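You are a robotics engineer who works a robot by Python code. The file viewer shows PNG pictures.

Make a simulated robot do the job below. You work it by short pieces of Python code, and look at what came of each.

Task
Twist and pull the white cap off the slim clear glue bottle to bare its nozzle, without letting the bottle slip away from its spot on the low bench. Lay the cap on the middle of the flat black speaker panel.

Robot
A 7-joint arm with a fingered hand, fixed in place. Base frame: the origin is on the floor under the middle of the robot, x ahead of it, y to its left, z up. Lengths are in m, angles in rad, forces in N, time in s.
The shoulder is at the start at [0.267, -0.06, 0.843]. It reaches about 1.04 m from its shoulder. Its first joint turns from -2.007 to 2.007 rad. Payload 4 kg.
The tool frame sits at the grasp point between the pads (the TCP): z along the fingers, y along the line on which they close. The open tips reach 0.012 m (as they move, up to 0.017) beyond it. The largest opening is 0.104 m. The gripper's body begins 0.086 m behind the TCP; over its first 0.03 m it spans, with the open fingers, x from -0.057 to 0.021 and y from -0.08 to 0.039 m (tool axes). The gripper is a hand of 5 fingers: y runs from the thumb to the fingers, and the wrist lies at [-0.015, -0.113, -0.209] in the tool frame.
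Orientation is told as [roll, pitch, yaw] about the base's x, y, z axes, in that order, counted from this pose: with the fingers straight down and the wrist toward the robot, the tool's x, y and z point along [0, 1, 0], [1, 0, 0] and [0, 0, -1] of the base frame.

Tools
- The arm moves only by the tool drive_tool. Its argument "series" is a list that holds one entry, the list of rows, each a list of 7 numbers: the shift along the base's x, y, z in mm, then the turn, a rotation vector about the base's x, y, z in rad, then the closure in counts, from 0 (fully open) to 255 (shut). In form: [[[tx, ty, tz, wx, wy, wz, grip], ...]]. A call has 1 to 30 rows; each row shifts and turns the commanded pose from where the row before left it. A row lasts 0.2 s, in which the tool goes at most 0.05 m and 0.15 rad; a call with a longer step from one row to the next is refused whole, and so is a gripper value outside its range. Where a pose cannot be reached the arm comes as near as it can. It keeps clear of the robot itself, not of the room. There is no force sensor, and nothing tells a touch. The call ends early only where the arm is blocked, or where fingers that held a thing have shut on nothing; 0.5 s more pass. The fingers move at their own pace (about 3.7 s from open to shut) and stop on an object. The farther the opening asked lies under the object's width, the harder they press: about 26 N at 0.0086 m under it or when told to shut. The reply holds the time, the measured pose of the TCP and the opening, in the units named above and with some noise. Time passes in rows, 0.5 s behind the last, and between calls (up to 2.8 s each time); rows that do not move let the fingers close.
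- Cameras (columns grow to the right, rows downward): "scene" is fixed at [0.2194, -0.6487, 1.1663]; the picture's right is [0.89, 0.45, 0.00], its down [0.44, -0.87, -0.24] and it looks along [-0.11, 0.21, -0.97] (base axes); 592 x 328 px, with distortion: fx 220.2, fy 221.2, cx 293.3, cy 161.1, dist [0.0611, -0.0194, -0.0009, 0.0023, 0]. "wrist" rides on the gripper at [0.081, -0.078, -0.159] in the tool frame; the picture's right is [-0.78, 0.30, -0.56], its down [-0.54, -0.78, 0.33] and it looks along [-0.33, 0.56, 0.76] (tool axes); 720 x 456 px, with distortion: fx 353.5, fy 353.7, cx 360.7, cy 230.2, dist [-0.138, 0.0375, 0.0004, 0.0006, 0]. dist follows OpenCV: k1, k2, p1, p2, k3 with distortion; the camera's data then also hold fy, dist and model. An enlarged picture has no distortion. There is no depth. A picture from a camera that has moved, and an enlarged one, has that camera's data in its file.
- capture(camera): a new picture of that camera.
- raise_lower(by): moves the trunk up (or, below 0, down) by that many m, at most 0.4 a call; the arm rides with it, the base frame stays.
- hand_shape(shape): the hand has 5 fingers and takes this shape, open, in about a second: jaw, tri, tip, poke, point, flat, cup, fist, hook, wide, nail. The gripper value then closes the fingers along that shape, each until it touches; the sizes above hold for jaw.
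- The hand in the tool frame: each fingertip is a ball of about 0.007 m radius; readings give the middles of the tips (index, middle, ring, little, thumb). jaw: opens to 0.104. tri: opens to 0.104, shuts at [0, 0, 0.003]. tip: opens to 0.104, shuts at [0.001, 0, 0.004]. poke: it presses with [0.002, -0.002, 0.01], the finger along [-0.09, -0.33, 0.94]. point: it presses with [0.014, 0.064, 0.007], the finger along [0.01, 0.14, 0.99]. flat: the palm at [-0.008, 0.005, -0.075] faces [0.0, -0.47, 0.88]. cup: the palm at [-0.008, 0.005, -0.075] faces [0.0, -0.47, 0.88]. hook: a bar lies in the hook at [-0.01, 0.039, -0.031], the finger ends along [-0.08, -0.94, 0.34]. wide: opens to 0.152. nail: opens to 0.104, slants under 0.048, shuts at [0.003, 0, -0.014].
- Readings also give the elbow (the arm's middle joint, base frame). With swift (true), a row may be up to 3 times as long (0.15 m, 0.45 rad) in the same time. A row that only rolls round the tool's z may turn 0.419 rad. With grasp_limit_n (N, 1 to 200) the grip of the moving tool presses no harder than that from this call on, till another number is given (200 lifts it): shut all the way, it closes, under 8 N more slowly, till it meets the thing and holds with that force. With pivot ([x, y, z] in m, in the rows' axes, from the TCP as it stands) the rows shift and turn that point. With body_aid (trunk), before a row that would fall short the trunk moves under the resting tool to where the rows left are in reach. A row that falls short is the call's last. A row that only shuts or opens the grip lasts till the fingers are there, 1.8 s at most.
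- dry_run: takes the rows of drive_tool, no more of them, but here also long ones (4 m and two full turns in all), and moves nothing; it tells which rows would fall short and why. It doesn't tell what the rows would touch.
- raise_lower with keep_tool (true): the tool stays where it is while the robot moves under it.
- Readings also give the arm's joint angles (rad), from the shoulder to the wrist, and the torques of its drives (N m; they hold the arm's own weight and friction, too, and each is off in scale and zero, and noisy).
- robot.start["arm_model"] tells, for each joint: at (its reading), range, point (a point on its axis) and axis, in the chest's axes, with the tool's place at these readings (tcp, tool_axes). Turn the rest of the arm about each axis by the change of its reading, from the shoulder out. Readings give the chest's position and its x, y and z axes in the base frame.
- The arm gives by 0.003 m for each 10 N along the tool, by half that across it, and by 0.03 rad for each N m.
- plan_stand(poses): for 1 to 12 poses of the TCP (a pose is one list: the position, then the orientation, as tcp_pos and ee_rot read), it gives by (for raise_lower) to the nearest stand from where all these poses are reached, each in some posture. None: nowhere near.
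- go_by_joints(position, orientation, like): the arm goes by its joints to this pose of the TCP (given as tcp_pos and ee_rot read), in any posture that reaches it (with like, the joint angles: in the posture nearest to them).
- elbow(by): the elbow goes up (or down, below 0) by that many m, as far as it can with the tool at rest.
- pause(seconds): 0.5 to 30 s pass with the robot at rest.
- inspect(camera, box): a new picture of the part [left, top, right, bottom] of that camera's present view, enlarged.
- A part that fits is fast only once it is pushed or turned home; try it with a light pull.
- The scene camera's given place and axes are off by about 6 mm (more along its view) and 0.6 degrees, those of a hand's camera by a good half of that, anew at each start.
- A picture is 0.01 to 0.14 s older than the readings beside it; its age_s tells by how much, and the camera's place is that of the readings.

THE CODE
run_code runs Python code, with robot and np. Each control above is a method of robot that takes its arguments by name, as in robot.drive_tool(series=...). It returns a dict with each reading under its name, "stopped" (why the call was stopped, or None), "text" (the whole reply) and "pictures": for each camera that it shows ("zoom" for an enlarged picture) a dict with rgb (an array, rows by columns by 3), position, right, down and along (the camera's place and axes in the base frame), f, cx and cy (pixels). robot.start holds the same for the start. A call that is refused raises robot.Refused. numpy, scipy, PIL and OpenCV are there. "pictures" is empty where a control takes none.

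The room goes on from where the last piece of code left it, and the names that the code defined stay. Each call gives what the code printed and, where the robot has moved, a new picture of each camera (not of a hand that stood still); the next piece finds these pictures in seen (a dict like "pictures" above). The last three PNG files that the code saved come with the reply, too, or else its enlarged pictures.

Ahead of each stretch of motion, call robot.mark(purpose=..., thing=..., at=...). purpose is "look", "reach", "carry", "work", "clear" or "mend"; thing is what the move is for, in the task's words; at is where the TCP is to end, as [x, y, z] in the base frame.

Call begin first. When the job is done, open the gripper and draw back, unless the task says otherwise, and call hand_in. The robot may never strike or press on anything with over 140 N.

Request:
begin()

```text
The code runs in /workdir/runs/start0.
clock: 0.0
tcp_pos: [0.1495, -0.5107, 0.6653]
ee_rot: [0.004, -0.001, 0.0]
grip_width: 0.1037
shape: jaw
fingertips: [[0.006, 0.0577, 0.0033], [-0.0112, 0.0593, 0.0042], [-0.0285, 0.0594, -0.0003], [-0.0431, 0.057, -0.0192], [-0.0005, -0.0589, 0.0024]]
joint angles: [1.438, 0.784, -0.799, 1.936, -2.075, -1.384, 0.305]
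joint torques: [1.01, -20.44, -5.04, -3.6, 0.27, -0.78, -0.02]
elbow: [0.281, -0.379, 1.1244]
trunk travel left (down, up): [-0.378, 0.532]
chest position: [0.2687, -0.0006, 0.8433]
chest axes: [[1.0, 0.0002, -0.0006], [-0.0002, 1.0, 0.0012], [0.0006, -0.0012, 1.0]]
at 0 s; pictures: scene, wrist
```

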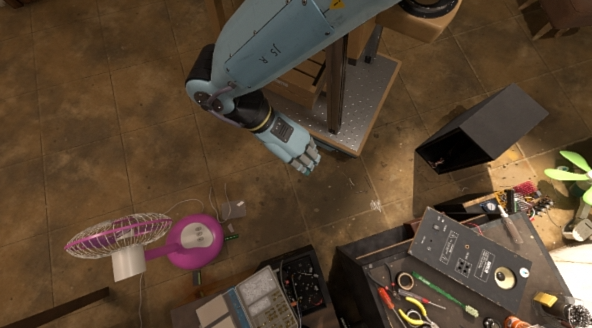

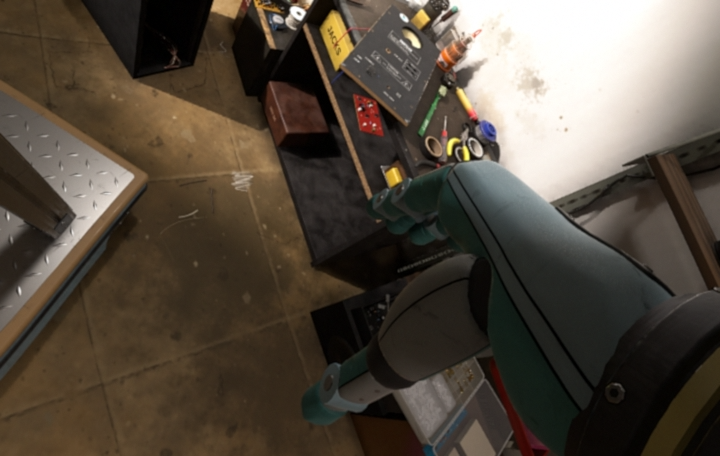

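```python
import json
print({k:(v if k not in('pictures',) else list(v)) for k,v in robot.start.items()})
for c,p in robot.start['pictures'].items():
    print(c,{k:v for k,v in p.items() if k!='rgb'})
from PIL import Image
a=robot.inspect(camera='scene',box=[392,170,592,328])
b=robot.inspect(camera='wrist',box=[320,0,520,170])
print(a['text']); print({k:v for k,v in a['pictures']['zoom'].items() if k!='rgb'})
```

```text
{'stopped': None, 'text': 'clock: 0.0\ntcp_pos: [0.1495, -0.5107, 0.6653]\nee_rot: [0.004, -0.001, 0.0]\ngrip_width: 0.1037\nshape: jaw\nfingertips: [[0.006, 0.0577, 0.0033], [-0.0112, 0.0593, 0.0042], [-0.0285, 0.0594, -0.0003], [-0.0431, 0.057, -0.0192], [-0.0005, -0.0589, 0.0024]]\njoint angles: [1.438, 0.784, -0.799, 1.936, -2.075, -1.384, 0.305]\njoint torques: [1.01, -20.44, -5.04, -3.6, 0.27, -0.78, -0.02]\nelbow: [0.281, -0.379, 1.1244]\ntrunk travel left (down, up): [-0.378, 0.532]\nchest position: [0.2687, -0.0006, 0.8433]\nchest axes: [[1.0, 0.0002, -0.0006], [-0.0002, 1.0, 0.0012], [0.0006, -0.0012, 1.0]]', 'clock': 0.0, 'tcp_pos': [0.1495, -0.5107, 0.6653], 'ee_rot': [0.004, -0.001, 0.0], 'grip_width': 0.1037, 'shape': 'jaw', 'fingertips': [[0.006, 0.0577, 0.0033], [-0.0112, 0.0593, 0.0042], [-0.0285, 0.0594, -0.0003], [-0.0431, 0.057, -0.0192], [-0.0005, -0.0589, 0.0024]], 'joint angles': [1.438, 0.784, -0.799, 1.936, -2.075, -1.384, 0.305], 'joint torques': [1.01, -20.44, -5.04, -3.6, 0.27, -0.78, -0.02], 'elbow': [0.281, -0.379, 1.1244], 'trunk travel left (down, up)': [-0.378, 0.532], 'chest position': [0.2687, -0.0006, 0.8433], 'chest axes': [[1.0, 0.0002, -0.0006], [-0.0002, 1.0, 0.0012], [0.0006, -0.0012, 1.0]], 'pictures': ['scene', 'wrist'], 'arm_model': {'at': [1.43867, 0.78278, -0.80006, 1.93574, -2.07555, -1.3844, 0.30613], 'range':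 [[-1.95477, 1.95477], [-0.31416, 2.70526], [-2.56563, 2.56563], [0.03491, 2.56563], [-2.86234, 2.86234], [-2.00713, 2.00713], [-3.00197, 3.00197]], 'point': [[-0.0005, -0.0591, -0.0994], [-0.0005, -0.059, 0.0006], [0.0112, -0.1478, 0.0909], [0.0128, -0.3785, 0.2819], [-0.0695, -0.4487, 0.2157], [-0.2322, -0.5247, 0.0337], [-0.19, -0.5247, -0.0222]], 'axis': [[0.0006, -0.0012, -1.0], [0.9913, 0.1317, 0.0005], [0.0925, -0.6983, 0.7098], [0.7579, -0.4129, -0.505], [-0.6362, -0.297, -0.7121], [-0.2404, 0.9533, -0.1828], [0.6025, -0.0011, -0.7981]], 'slides': [False, False, False, False, False, False, False], 'tcp': [-0.1185, -0.5099, -0.1755], 'tool_axes': [[0.0001, 1.0, -0.0013], [1.0, -0.0001, 0.0009], [0.0009, -0.0013, -1.0]]}}
scene {'position': array([ 0.2194, -0.6487,  1.1663]), 'right': array([0.8918, 0.4525, 0.    ]), 'down': array([ 0.4398, -0.8667, -0.2353]), 'along': array([-0.1065,  0.2098, -0.9719]), 'f': 220.2, 'cx': 293.3, 'cy': 161.1, 'fy': 221.2, 'dist': array([ 0.0611, -0.0194, -0.0009,  0.0023,  0.    ]), 'model': 'radial', 'age_s': 0.021}
wrist {'position': array([ 0.0712, -0.4318,  0.8252]), 'right': array([ 0.297 , -0.7769,  0.5552]), 'down': array([-0.777 , -0.5346, -0.3323]), 'along': array([ 0.555 , -0.3327, -0.7624]), 'f': 353.5, 'cx': 360.7, 'cy': 230.2, 'fy': 353.7, 'dist': array([-0.138 ,  0.0375,  0.0004,  0.0006,  0.    ]), 'model': 'radial', 'age_s': 0.024}
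2.16 times; it has an f, cx and cy of its own
{'position': array([ 0.2194, -0.6487,  1.1663]), 'right': array([0.8918, 0.4525, 0.    ]), 'down': array([ 0.4398, -0.8667, -0.2353]), 'along': array([-0.1065,  0.2098, -0.9719]), 'f': 475.5, 'cx': -41.7, 'cy': -18.8, 'age_s': 0.021}
at 0 s; pictures: 002_zoom.png, 003_zoom.png
```

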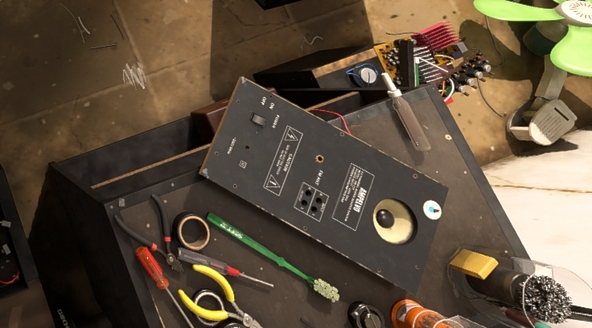

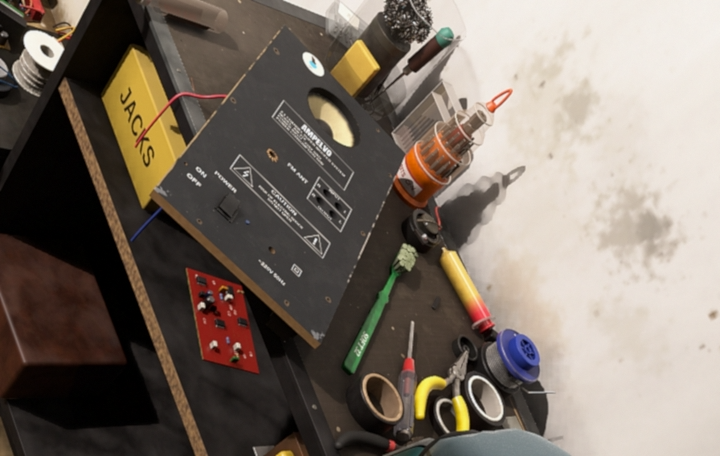

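```python
def show(p,name,scale=2):
    im=Image.fromarray(p['rgb']); im=im.resize((im.width*scale,im.height*scale),Image.LANCZOS); im.save(name)
def meta(p): return {k:v for k,v in p.items() if k!='rgb'}
s1=robot.inspect(camera='scene',box=[465,190,555,250])['pictures']['zoom']
w1=robot.inspect(camera='wrist',box=[300,0,420,76])['pictures']['zoom']
show(s1,'s1.png');show(w1,'w1.png')
print(meta(s1),meta(w1))
```

```text
{'position': array([ 0.2194, -0.6487,  1.1663]), 'right': array([0.8918, 0.4525, 0.    ]), 'down': array([ 0.4398, -0.8667, -0.2353]), 'along': array([-0.1065,  0.2098, -0.9719]), 'f': 1248.1, 'cx': -876.2, 'cy': -156.5, 'age_s': 0.021} {'position': array([ 0.0712, -0.4318,  0.8252]), 'right': array([ 0.297 , -0.7769,  0.5552]), 'down': array([-0.777 , -0.5346, -0.3323]), 'along': array([ 0.555 , -0.3327, -0.7624]), 'f': 1856.4, 'cx': 364.6, 'cy': 1288.2, 'age_s': 0.024}
at 0 s; pictures: s1.png, w1.png
```

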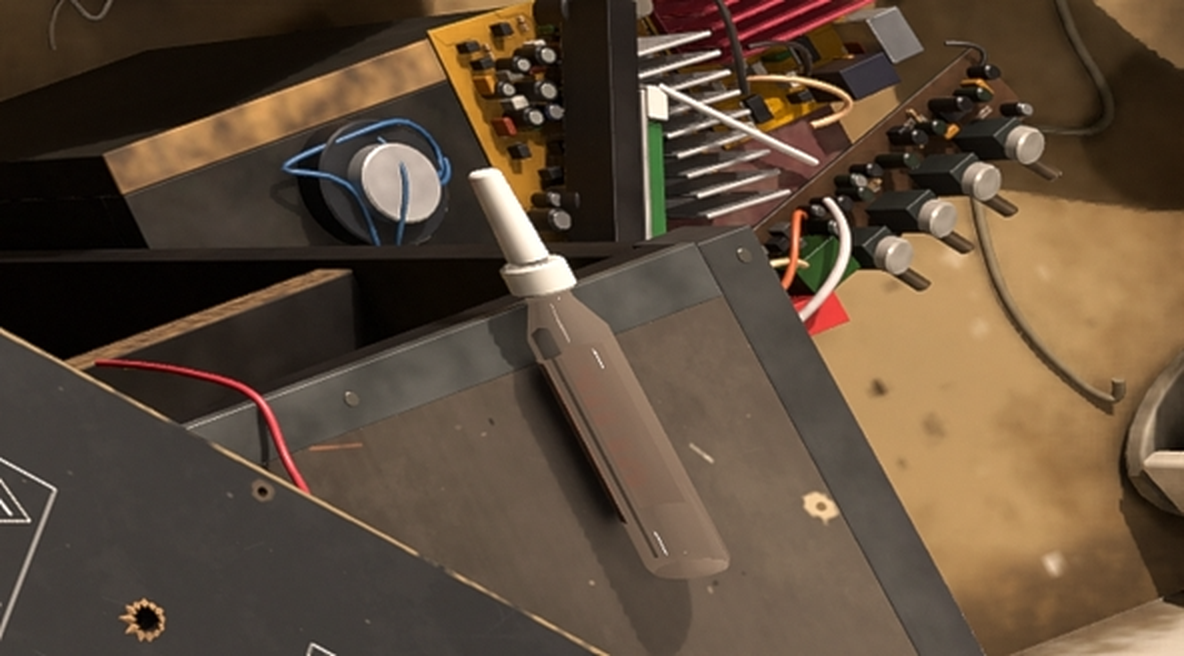

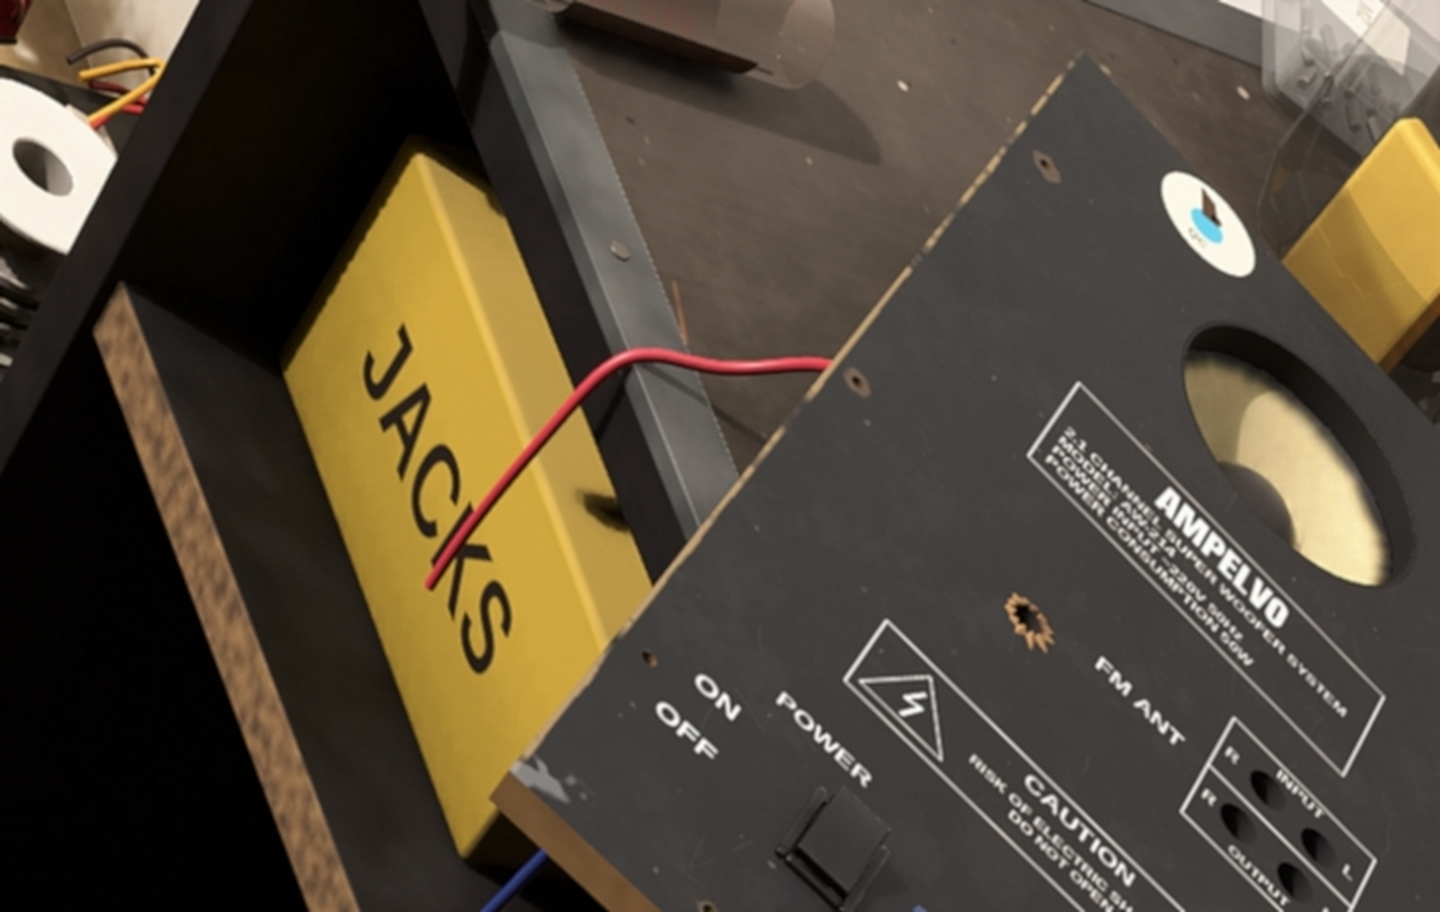

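```python
import cv2
def ray(p,u,v):
    if 'dist' in p and p.get('dist') is not None:
        K=np.array([[p['f'],0,p['cx']],[0,p.get('fy',p['f']),p['cy']],[0,0,1]])
        x,y=cv2.undistortPoints(np.array([[[u,v]]],float),K,np.array(p['dist']))[0,0]
    else:
        x=(u-p['cx'])/p['f'];y=(v-p['cy'])/p['f']
    d=np.array(p['along'])+x*np.array(p['right'])+y*np.array(p['down'])
    return np.array(p['position']),d/np.linalg.norm(d)
def tri(*rs):
    A=np.zeros((3,3));b=np.zeros(3)
    for o,d in rs:
        M=np.eye(3)-np.outer(d,d);A+=M;b+=M@o
    X=np.linalg.solve(A,b)
    return X,[float(np.linalg.norm(np.cross(X-o,d))) for o,d in rs]
def onz(r,z):
    o,d=r;return o+d*(z-o[2])/d[2]
def proj(p,X):
    X=np.atleast_2d(X)-np.array(p['position'])
    c=np.stack([X@p['right'],X@p['down'],X@p['along']],1)
    if p.get('dist') is not None:
        K=np.array([[p['f'],0,p['cx']],[0,p.get('fy',p['f']),p['cy']],[0,0,1]])
        return cv2.projectPoints(c,np.zeros(3),np.zeros(3),K,np.array(p['dist']))[0][:,0]
    return np.stack([p['f']*c[:,0]/c[:,2]+p['cx'],p['f']*c[:,1]/c[:,2]+p['cy']],1)
np.set_printoptions(precision=4,suppress=True)
def h(u): return (u-0.5)/2
for n,a,b in [('rivet',(351,399),(620,249)),('panelhole',(262,490),(856,381)),('ant',(146,620),(1028,619)),('base',(688,567),(805,40)),('speck',(592,582),(809,161)),('scratch',(310,448),(686,344))]:
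    print(n,tri(ray(s1,h(a[0]),h(a[1])),ray(w1,h(b[0]),h(b[1]))))
s2=robot.inspect(camera='scene',box=[480,195,540,245])['pictures']['zoom']
w2=robot.inspect(camera='wrist',box=[330,0,390,38])['pictures']['zoom']
show(s2,'s2.png');show(w2,'w2.png')
print(meta(s2),meta(w2))
```

```text
rivet (array([ 0.7476, -0.4139,  0.4527]), [0.0014474244753407478, 0.001447424475340821])
panelhole (array([ 0.7089, -0.4574,  0.4855]), [0.0012692608084903909, 0.0012692608084902705])
ant (array([ 0.6915, -0.5019,  0.4854]), [0.0010665756116173142, 0.0010665756116175575])
base (array([ 0.8344, -0.4184,  0.46  ]), [0.0018830098025133702, 0.0018830098025134313])
speck (array([ 0.8196, -0.4312,  0.4515]), [0.0018576430629861046, 0.0018576430629862408])
scratch (array([ 0.7416, -0.4317,  0.4517]), [0.0017392688064708812, 0.0017392688064708185])
{'position': array([ 0.2194, -0.6487,  1.1663]), 'right': array([0.8918, 0.4525, 0.    ]), 'down': array([ 0.4398, -0.8667, -0.2353]), 'along': array([-0.1065,  0.2098, -0.9719]), 'f': 1502.8, 'cx': -1115.8, 'cy': -221.1, 'age_s': 0.021} {'position': array([ 0.0712, -0.4318,  0.8252]), 'right': array([ 0.297 , -0.7769,  0.5552]), 'down': array([-0.777 , -0.5346, -0.3323]), 'along': array([ 0.555 , -0.3327, -0.7624]), 'f': 3650.0, 'cx': 368.6, 'cy': 2525.2, 'age_s': 0.024}
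at 0 s; pictures: s2.png, w2.png
```

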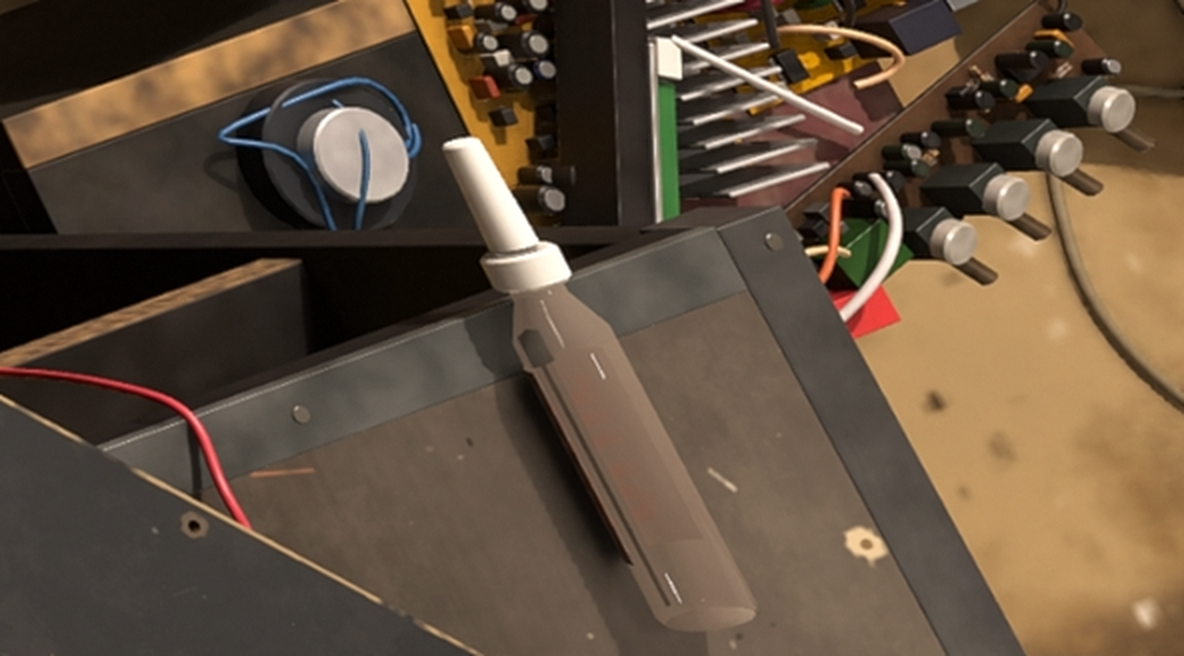

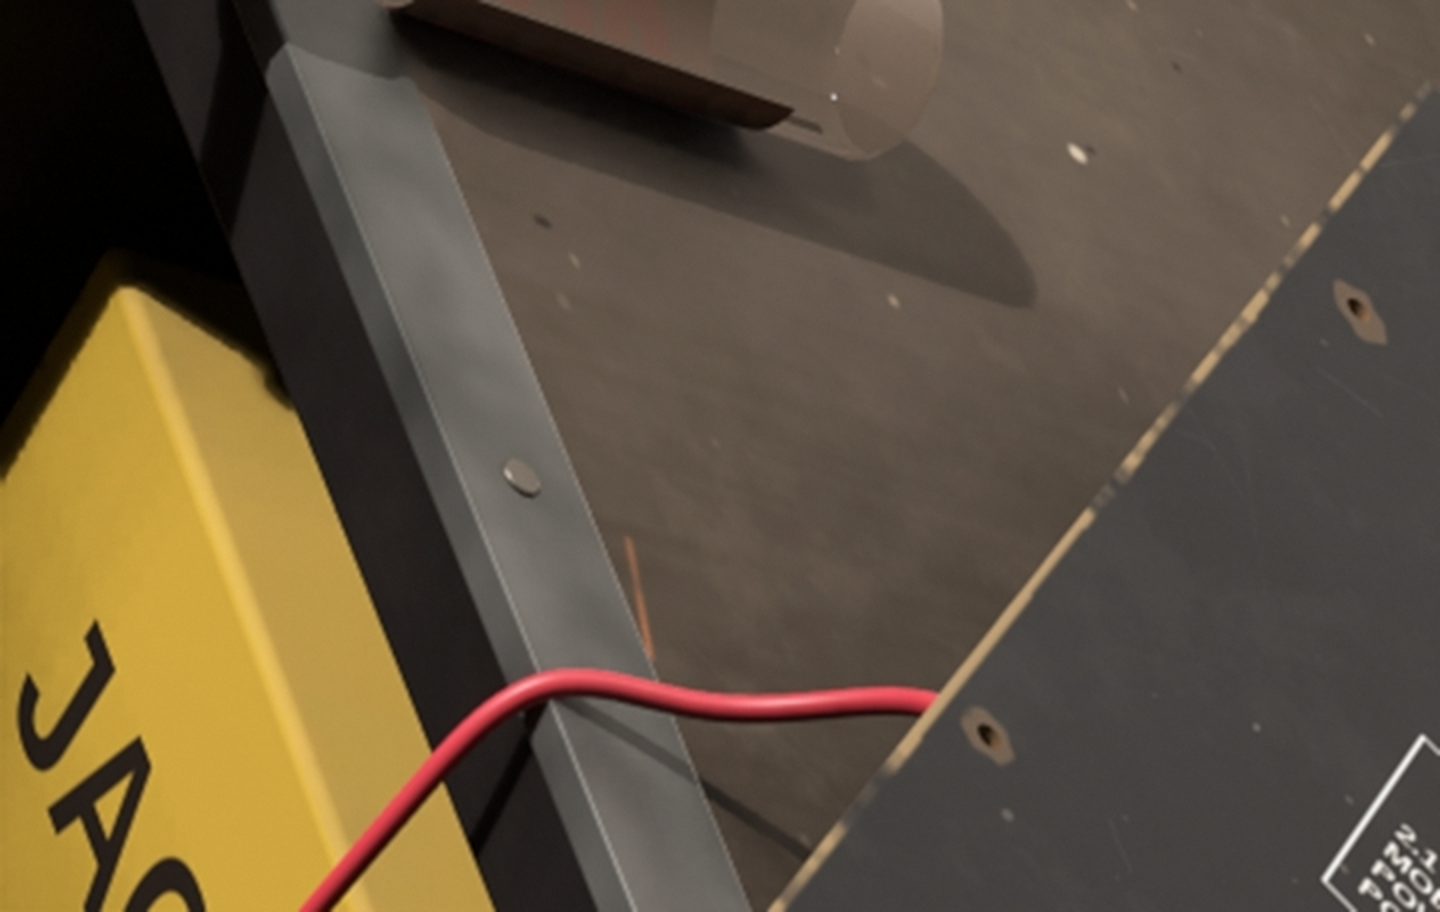

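```python
for z in (0.461,0.464):
  print(z)
  P={}
  for n,a in [('tip',(460,143)),('capbase',(516,248)),('collar0',(520,255)),('collar1',(533,281)),('shoulder',(565,348)),('base',(711,617))]:
    P[n]=onz(ray(s2,h(a[0]),h(a[1])),z);print(n,P[n],np.linalg.norm(P[n]-P['tip']))
  d=P['tip']-P['base'];print(d/np.linalg.norm(d),np.degrees(np.arctan2(d[1],d[0])))
for n,a in [('edge1',(195,412)),('edge2',(715,228)),('corner',(785,208)),('edge3',(1020,650))]:
    print(n,onz(ray(s2,h(a[0]),h(a[1])),0.453))
s3=robot.inspect(camera='scene',box=[400,190,560,328])['pictures']['zoom']
w3=robot.inspect(camera='wrist',box=[200,0,400,127])['pictures']['zoom']
s4=robot.inspect(camera='scene',box=[296,60,592,328])['pictures']['zoom']
show(s3,'s3.png');show(w3,'w3.png');show(s4,'s4.png')
print(meta(s3),meta(w3))
```

```text
0.461
tip [ 0.7583 -0.3394  0.461 ] 0.0
capbase [ 0.7759 -0.3569  0.461 ] 0.024867071105759447
collar0 [ 0.7772 -0.358   0.461 ] 0.02652999502829728
collar1 [ 0.7813 -0.3624  0.461 ] 0.032557445290545835
shoulder [ 0.7916 -0.3737  0.461 ] 0.047881327981377994
base [ 0.8355 -0.4164  0.461 ] 0.10905704034460799
[-0.7081  0.7062  0.    ] 135.07740624485822
0.464
tip [ 0.756  -0.3407  0.464 ] 0.0
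capbase [ 0.7736 -0.3581  0.464 ] 0.024761298791400564
collar0 [ 0.7748 -0.3592  0.464 ] 0.026417149451826417
collar1 [ 0.7789 -0.3636  0.464 ] 0.03241896189926322
shoulder [ 0.7892 -0.3749  0.464 ] 0.04767766431493238
base [ 0.8329 -0.4174  0.464 ] 0.1085931652261707
[-0.7081  0.7062 -0.    ] 135.07740624485828
edge1 [ 0.7264 -0.4229  0.453 ]
edge2 [ 0.8222 -0.3282  0.453 ]
corner [ 0.8356 -0.3164  0.453 ]
edge3 [ 0.9061 -0.3893  0.453 ]
{'position': array([ 0.2194, -0.6487,  1.1663]), 'right': array([0.8918, 0.4525, 0.    ]), 'down': array([ 0.4398, -0.8667, -0.2353]), 'along': array([-0.1065,  0.2098, -0.9719]), 'f': 543.6, 'cx': -132.6, 'cy': -68.2, 'age_s': 0.021} {'position': array([ 0.0712, -0.4318,  0.8252]), 'right': array([ 0.297 , -0.7769,  0.5552]), 'down': array([-0.777 , -0.5346, -0.3323]), 'along': array([ 0.555 , -0.3327, -0.7624]), 'f': 1100.3, 'cx': 568.3, 'cy': 781.9, 'age_s': 0.024}
at 0 s; pictures: s3.png, w3.png, s4.png
```

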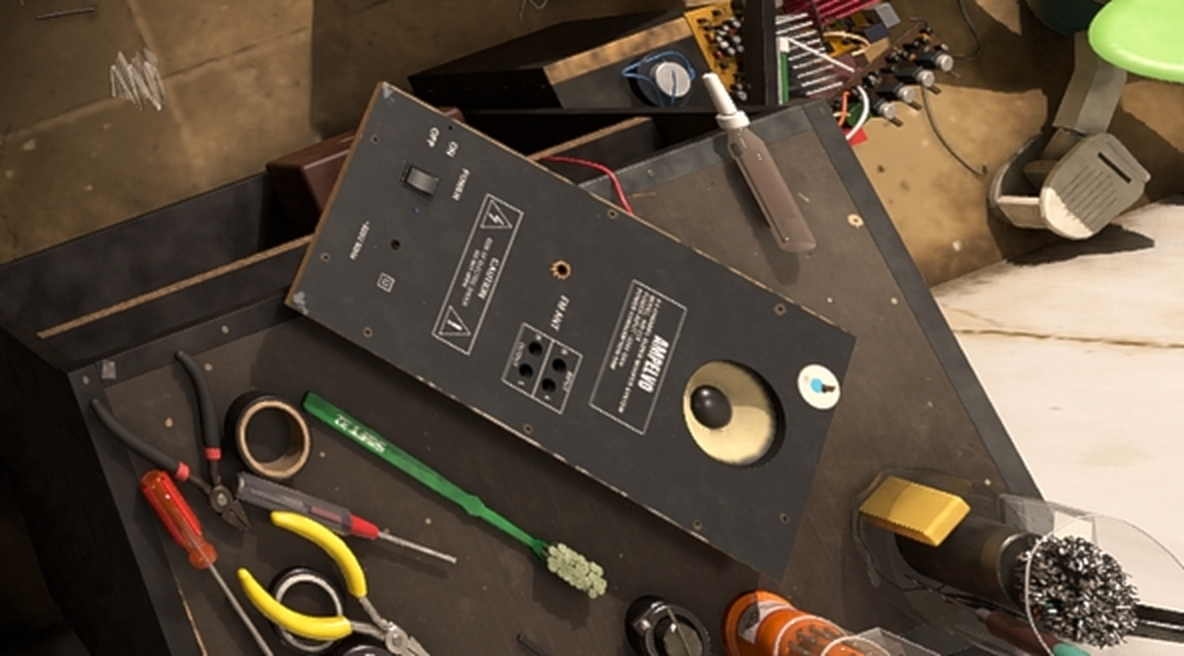

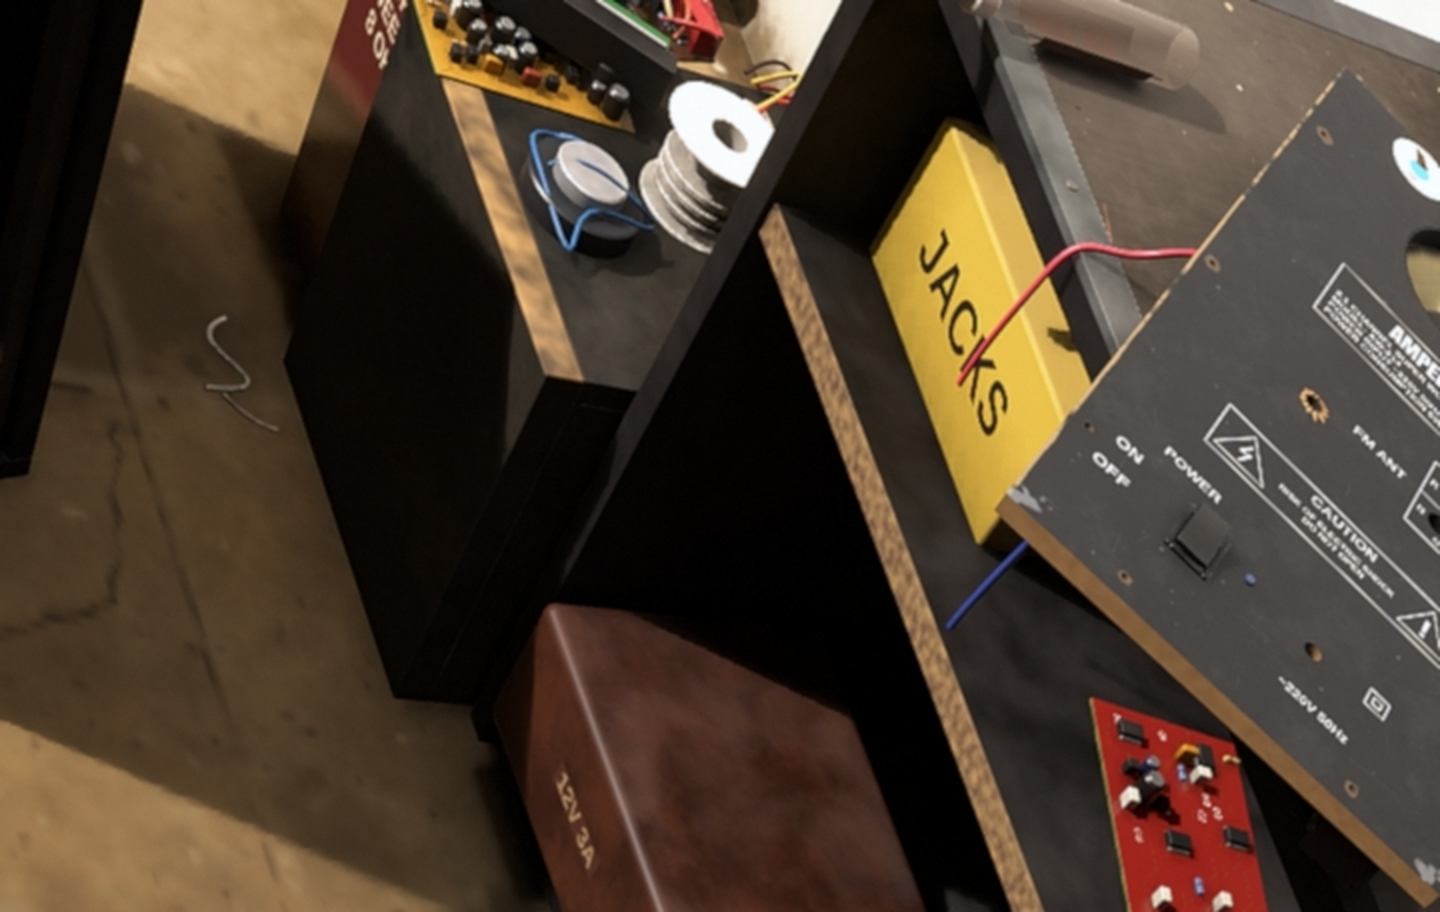

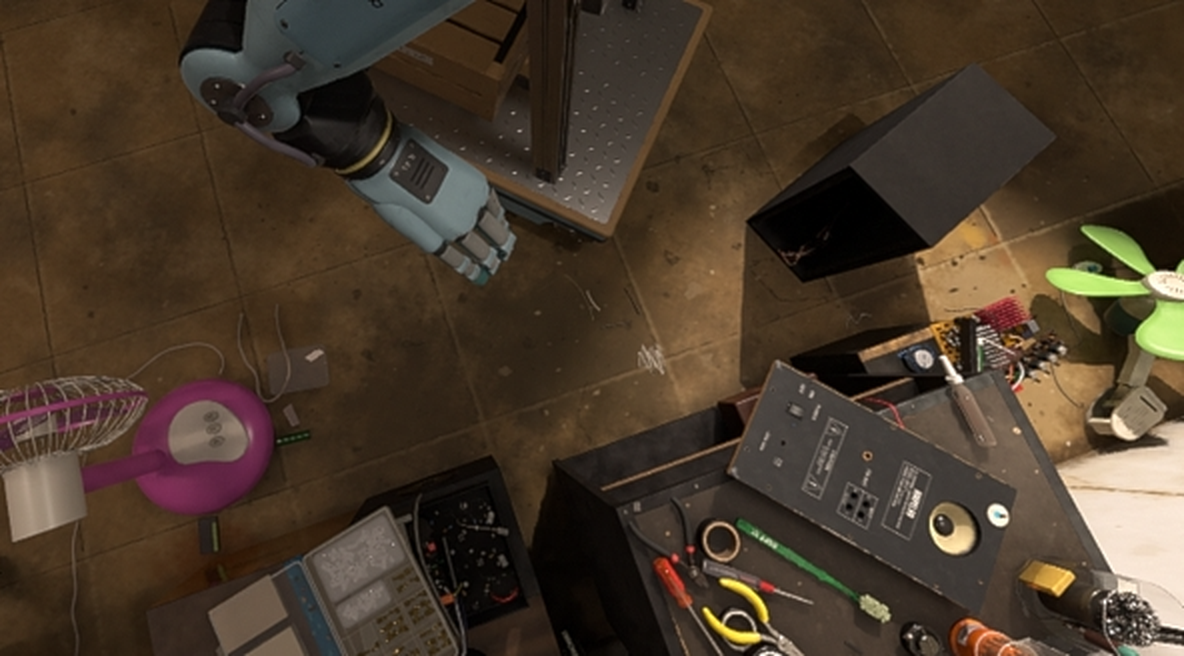

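```python
from scipy.spatial.transform import Rotation as Rot
def avg(cam,box,n=4):
    ps=[robot.inspect(camera=cam,box=box)['pictures']['zoom'] for i in range(n)]
    p=dict(ps[-1]);p['rgb']=np.mean([q['rgb'] for q in ps],0).round().astype(np.uint8);return p
def crop(p,box,name,scale=4,g=0.7):
    a=p['rgb'][box[1]:box[3],box[0]:box[2]].astype(float)/255
    im=Image.fromarray((a**g*255).astype(np.uint8));im.resize((im.width*scale,im.height*scale),Image.BICUBIC).save(name)
s5=avg('scene',[480,195,540,248],3)
crop(s5,[180,40,420,328],'s5.png')
s6=robot.inspect(camera='scene',box=[170,0,490,178])['pictures']['zoom'];show(s6,'s6.png')
w5=avg('wrist',[325,0,385,38],3);crop(w5,[100,0,620,200],'w5.png',3)
R0=np.array([[0,1,0],[1,0,0],[0,0,-1.]]).T
def Rof(e): return Rot.from_euler('xyz',e).as_matrix()@R0
def eof(R): return Rot.from_matrix(R@R0.T).as_euler('xyz')
print(robot.dry_run(series=[[[560,140,-60,0,0,0.785,0],[56,21,-140,0,0,0,0]]])['text'])
```

```text
every row is in reach
fingertips at the last pose, as now bent (base frame): [[0.802, -0.304, 0.463], [0.814, -0.316, 0.462], [0.826, -0.328, 0.466], [0.835, -0.34, 0.485], [0.723, -0.391, 0.464]]
at 0 s; pictures: scene, wrist, s5.png, s6.png, w5.png
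```

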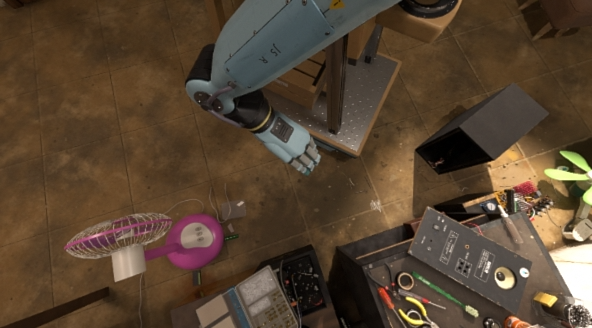

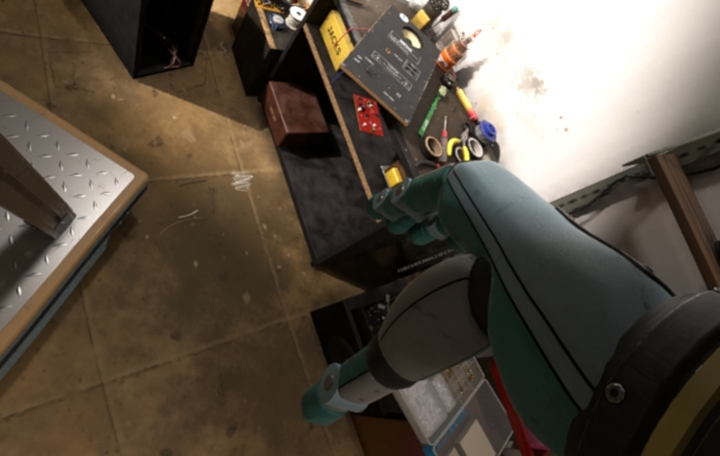

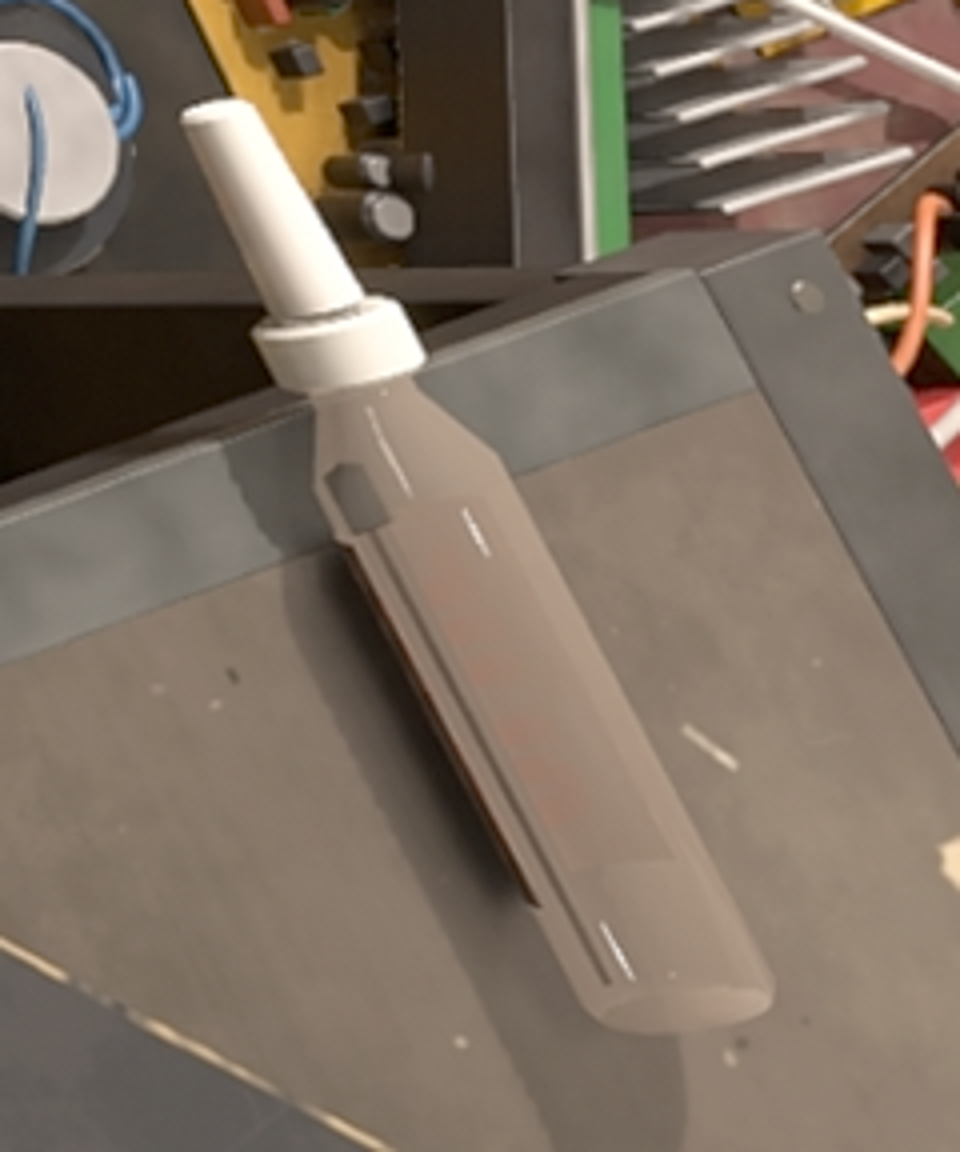

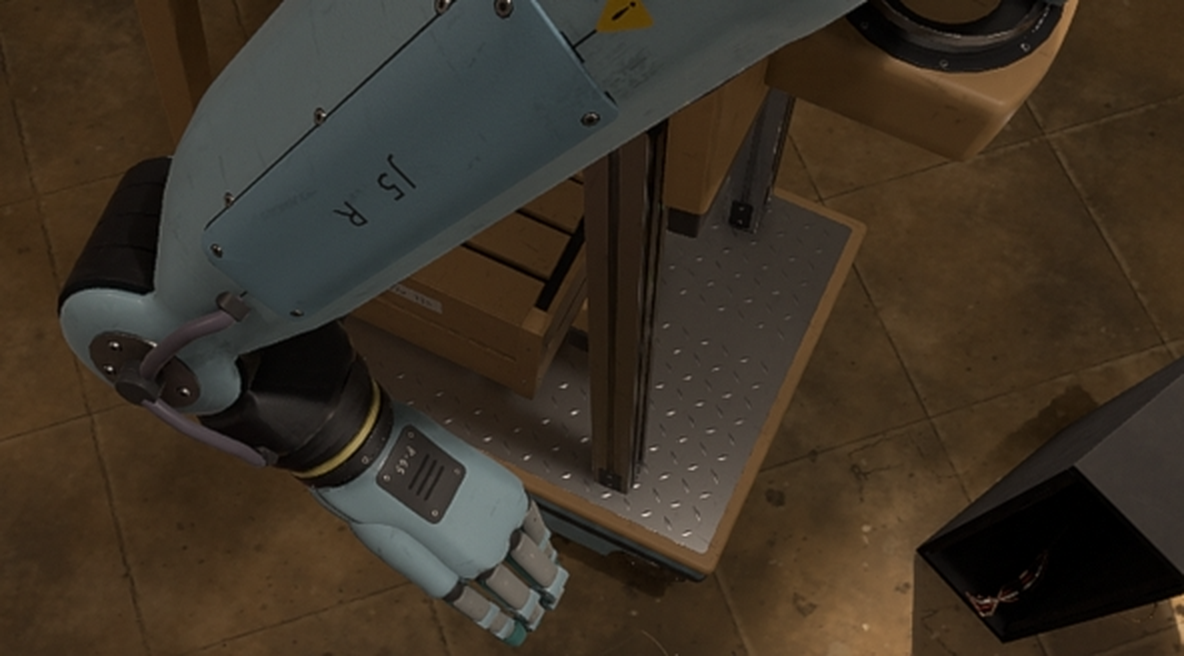

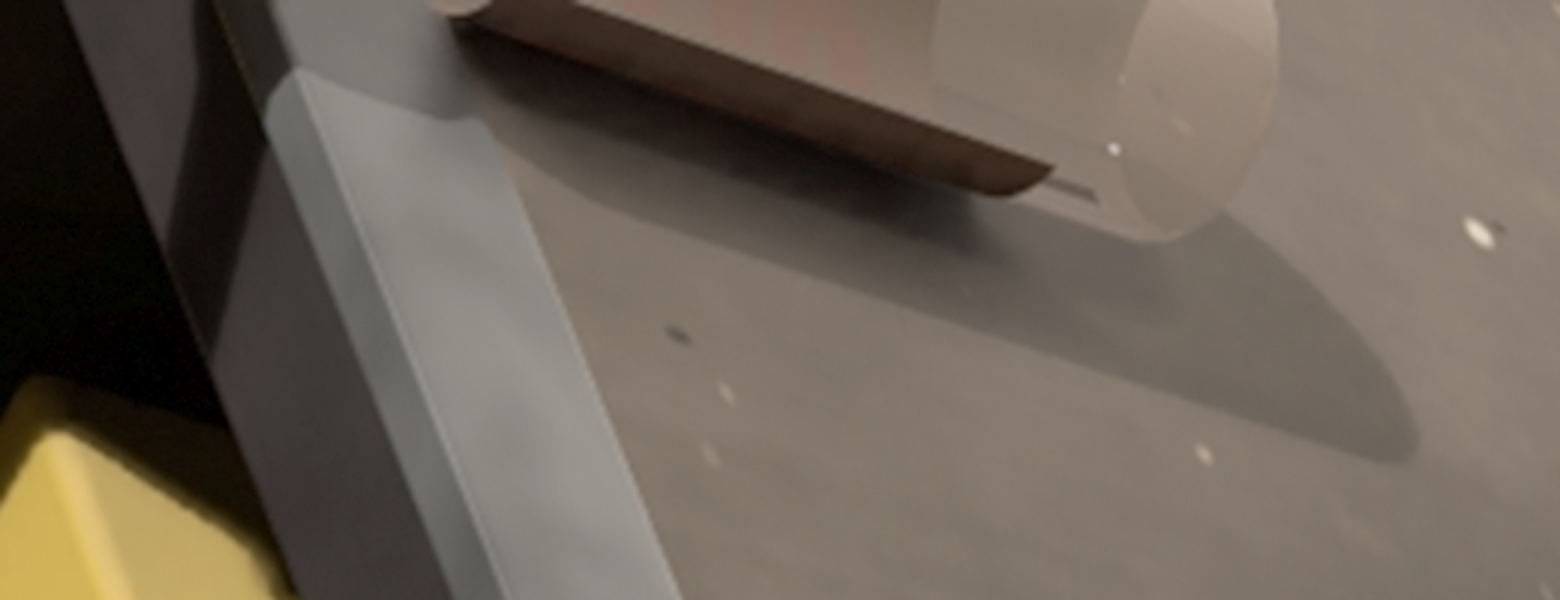

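```python
cmd={'p':np.array([0.1500,-0.5105,0.6660]),'R':Rof([0,0,0]),'g':0}
log=[]
def rows_to(p,R=None,g=None,n=None,ease=True,st=None):
    st=cmd if st is None else st
    p=np.array(p,float);R=st['R'] if R is None else R;g=st['g'] if g is None else g
    dp=p-st['p'];rv=Rot.from_matrix(R@st['R'].T).as_rotvec()
    if n is None: n=int(max(2,np.ceil(max(np.linalg.norm(dp)/0.028,np.linalg.norm(rv)/0.085))))
    t=np.linspace(0,1,n+1);s=(1-np.cos(np.pi*t))/2 if ease else t
    rows=[[*(dp*1000*(s[i+1]-s[i])),*(rv*(s[i+1]-s[i])),float(round(st['g']+(g-st['g'])*t[i+1]))] for i in range(n)]
    st['p']=p;st['R']=R;st['g']=g
    return [[float(x) for x in r] for r in rows]
def drive(rows,**k):
    r=robot.drive_tool(series=[rows],**k);log.append(r)
    print('stopped',r['stopped'],'| tcp',r['tcp_pos'],'cmd',cmd['p'],'| rot',r['ee_rot'],'cmd',eof(cmd['R']),'| w',r['grip_width'])
    print(' tips',r['fingertips']);print(' q',r['joint angles'],'tau',r['joint torques'],'elbow',r['elbow'])
    return r
robot.mark(purpose='reach',thing='white cap',at=[0.766,-0.349,0.465])
r=robot.hand_shape(shape='tri');print(r['text'])
r=drive(rows_to([0.68,-0.365,0.585],Rof([0,0,0.68]),g=120,n=20))
V=[robot.start['pictures']['wrist']]
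V.append(robot.capture(camera='wrist')['pictures']['wrist'])
print(proj(V[-1],[P['tip'],P['base']]))
```

```text
clock: 0.9
tcp_pos: [0.1493, -0.5106, 0.6652]
ee_rot: [0.004, 0.001, 0.0]
grip_width: 0.1022
shape: tri
fingertips: [[0.0089, 0.0582, 0.0025], [-0.0088, 0.0592, 0.0042], [-0.0248, -0.0083, -0.0498], [-0.0377, -0.0091, -0.0563], [-0.0005, -0.0589, 0.0024]]
joint angles: [1.438, 0.784, -0.801, 1.936, -2.077, -1.384, 0.307]
joint torques: [0.96, -20.81, -5.66, -3.57, 0.23, -0.74, -0.03]
elbow: [0.281, -0.379, 1.1244]
trunk travel left (down, up): [-0.378, 0.532]
chest position: [0.2687, -0.0007, 0.8433]
chest axes: [[1.0, 0.0, -0.0006], [0.0, 1.0, 0.0012], [0.0006, -0.0012, 1.0]]
stopped None | tcp [0.6791, -0.3645, 0.585] cmd [ 0.68  -0.365  0.585] | rot [0.001, 0.004, 0.678] cmd [0.   0.   0.68] | w 0.0546
 tips [[0.0097, 0.0334, 0.0037], [-0.0088, 0.0347, 0.0036], [-0.0245, -0.007, -0.055], [-0.0371, -0.0083, -0.0622], [0.0002, -0.0348, 0.0036]]
 q [0.56, 0.801, -0.384, 1.963, -1.836, -0.963, 0.532] tau [0.66, -22.84, -2.76, -3.48, 0.27, -0.66, -0.05] elbow [0.5375, -0.2476, 1.1151]
[[335.9892 262.5141]
 [419.7613 303.6871]]
at 6 s; pictures: scene, wrist
```

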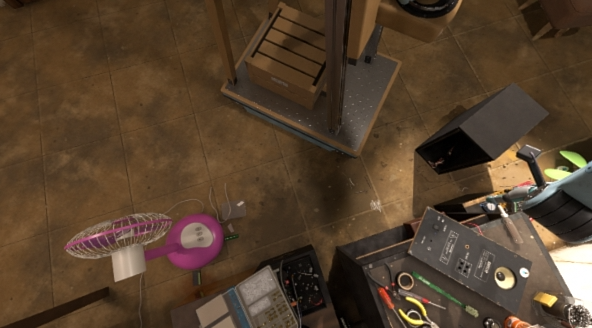

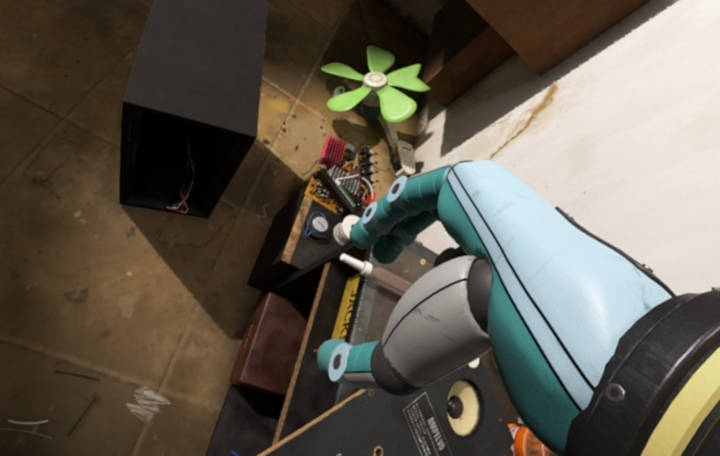

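```python
w6=avg('wrist',[315,230,435,306],2);show(w6,'w6.png')
w7=avg('wrist',[250,190,530,400],1);show(w7,'w7.png')
s7=avg('scene',[470,165,570,245],1);show(s7,'s7.png')
print(meta(w6),meta(w7),meta(s7))
```

```text
{'position': array([ 0.5663, -0.3523,  0.7439]), 'right': array([ 0.72  , -0.4173,  0.5547]), 'down': array([-0.2698, -0.9045, -0.3303]), 'along': array([ 0.6395,  0.0883, -0.7637]), 'f': 2098.1, 'cx': 273.4, 'cy': 1.3, 'age_s': 0.05} {'position': array([ 0.5663, -0.3523,  0.7439]), 'right': array([ 0.72  , -0.4173,  0.5547]), 'down': array([-0.2698, -0.9045, -0.3303]), 'along': array([ 0.6395,  0.0883, -0.7637]), 'f': 726.0, 'cx': 294.0, 'cy': 85.3, 'age_s': 0.05} {'position': array([ 0.2194, -0.6487,  1.1663]), 'right': array([0.8918, 0.4525, 0.    ]), 'down': array([ 0.4398, -0.8667, -0.2353]), 'along': array([-0.1065,  0.2098, -0.9719]), 'f': 942.0, 'cx': -628.2, 'cy': -16.8, 'age_s': 0.046}
at 6 s; pictures: w6.png, w7.png, s7.png
```

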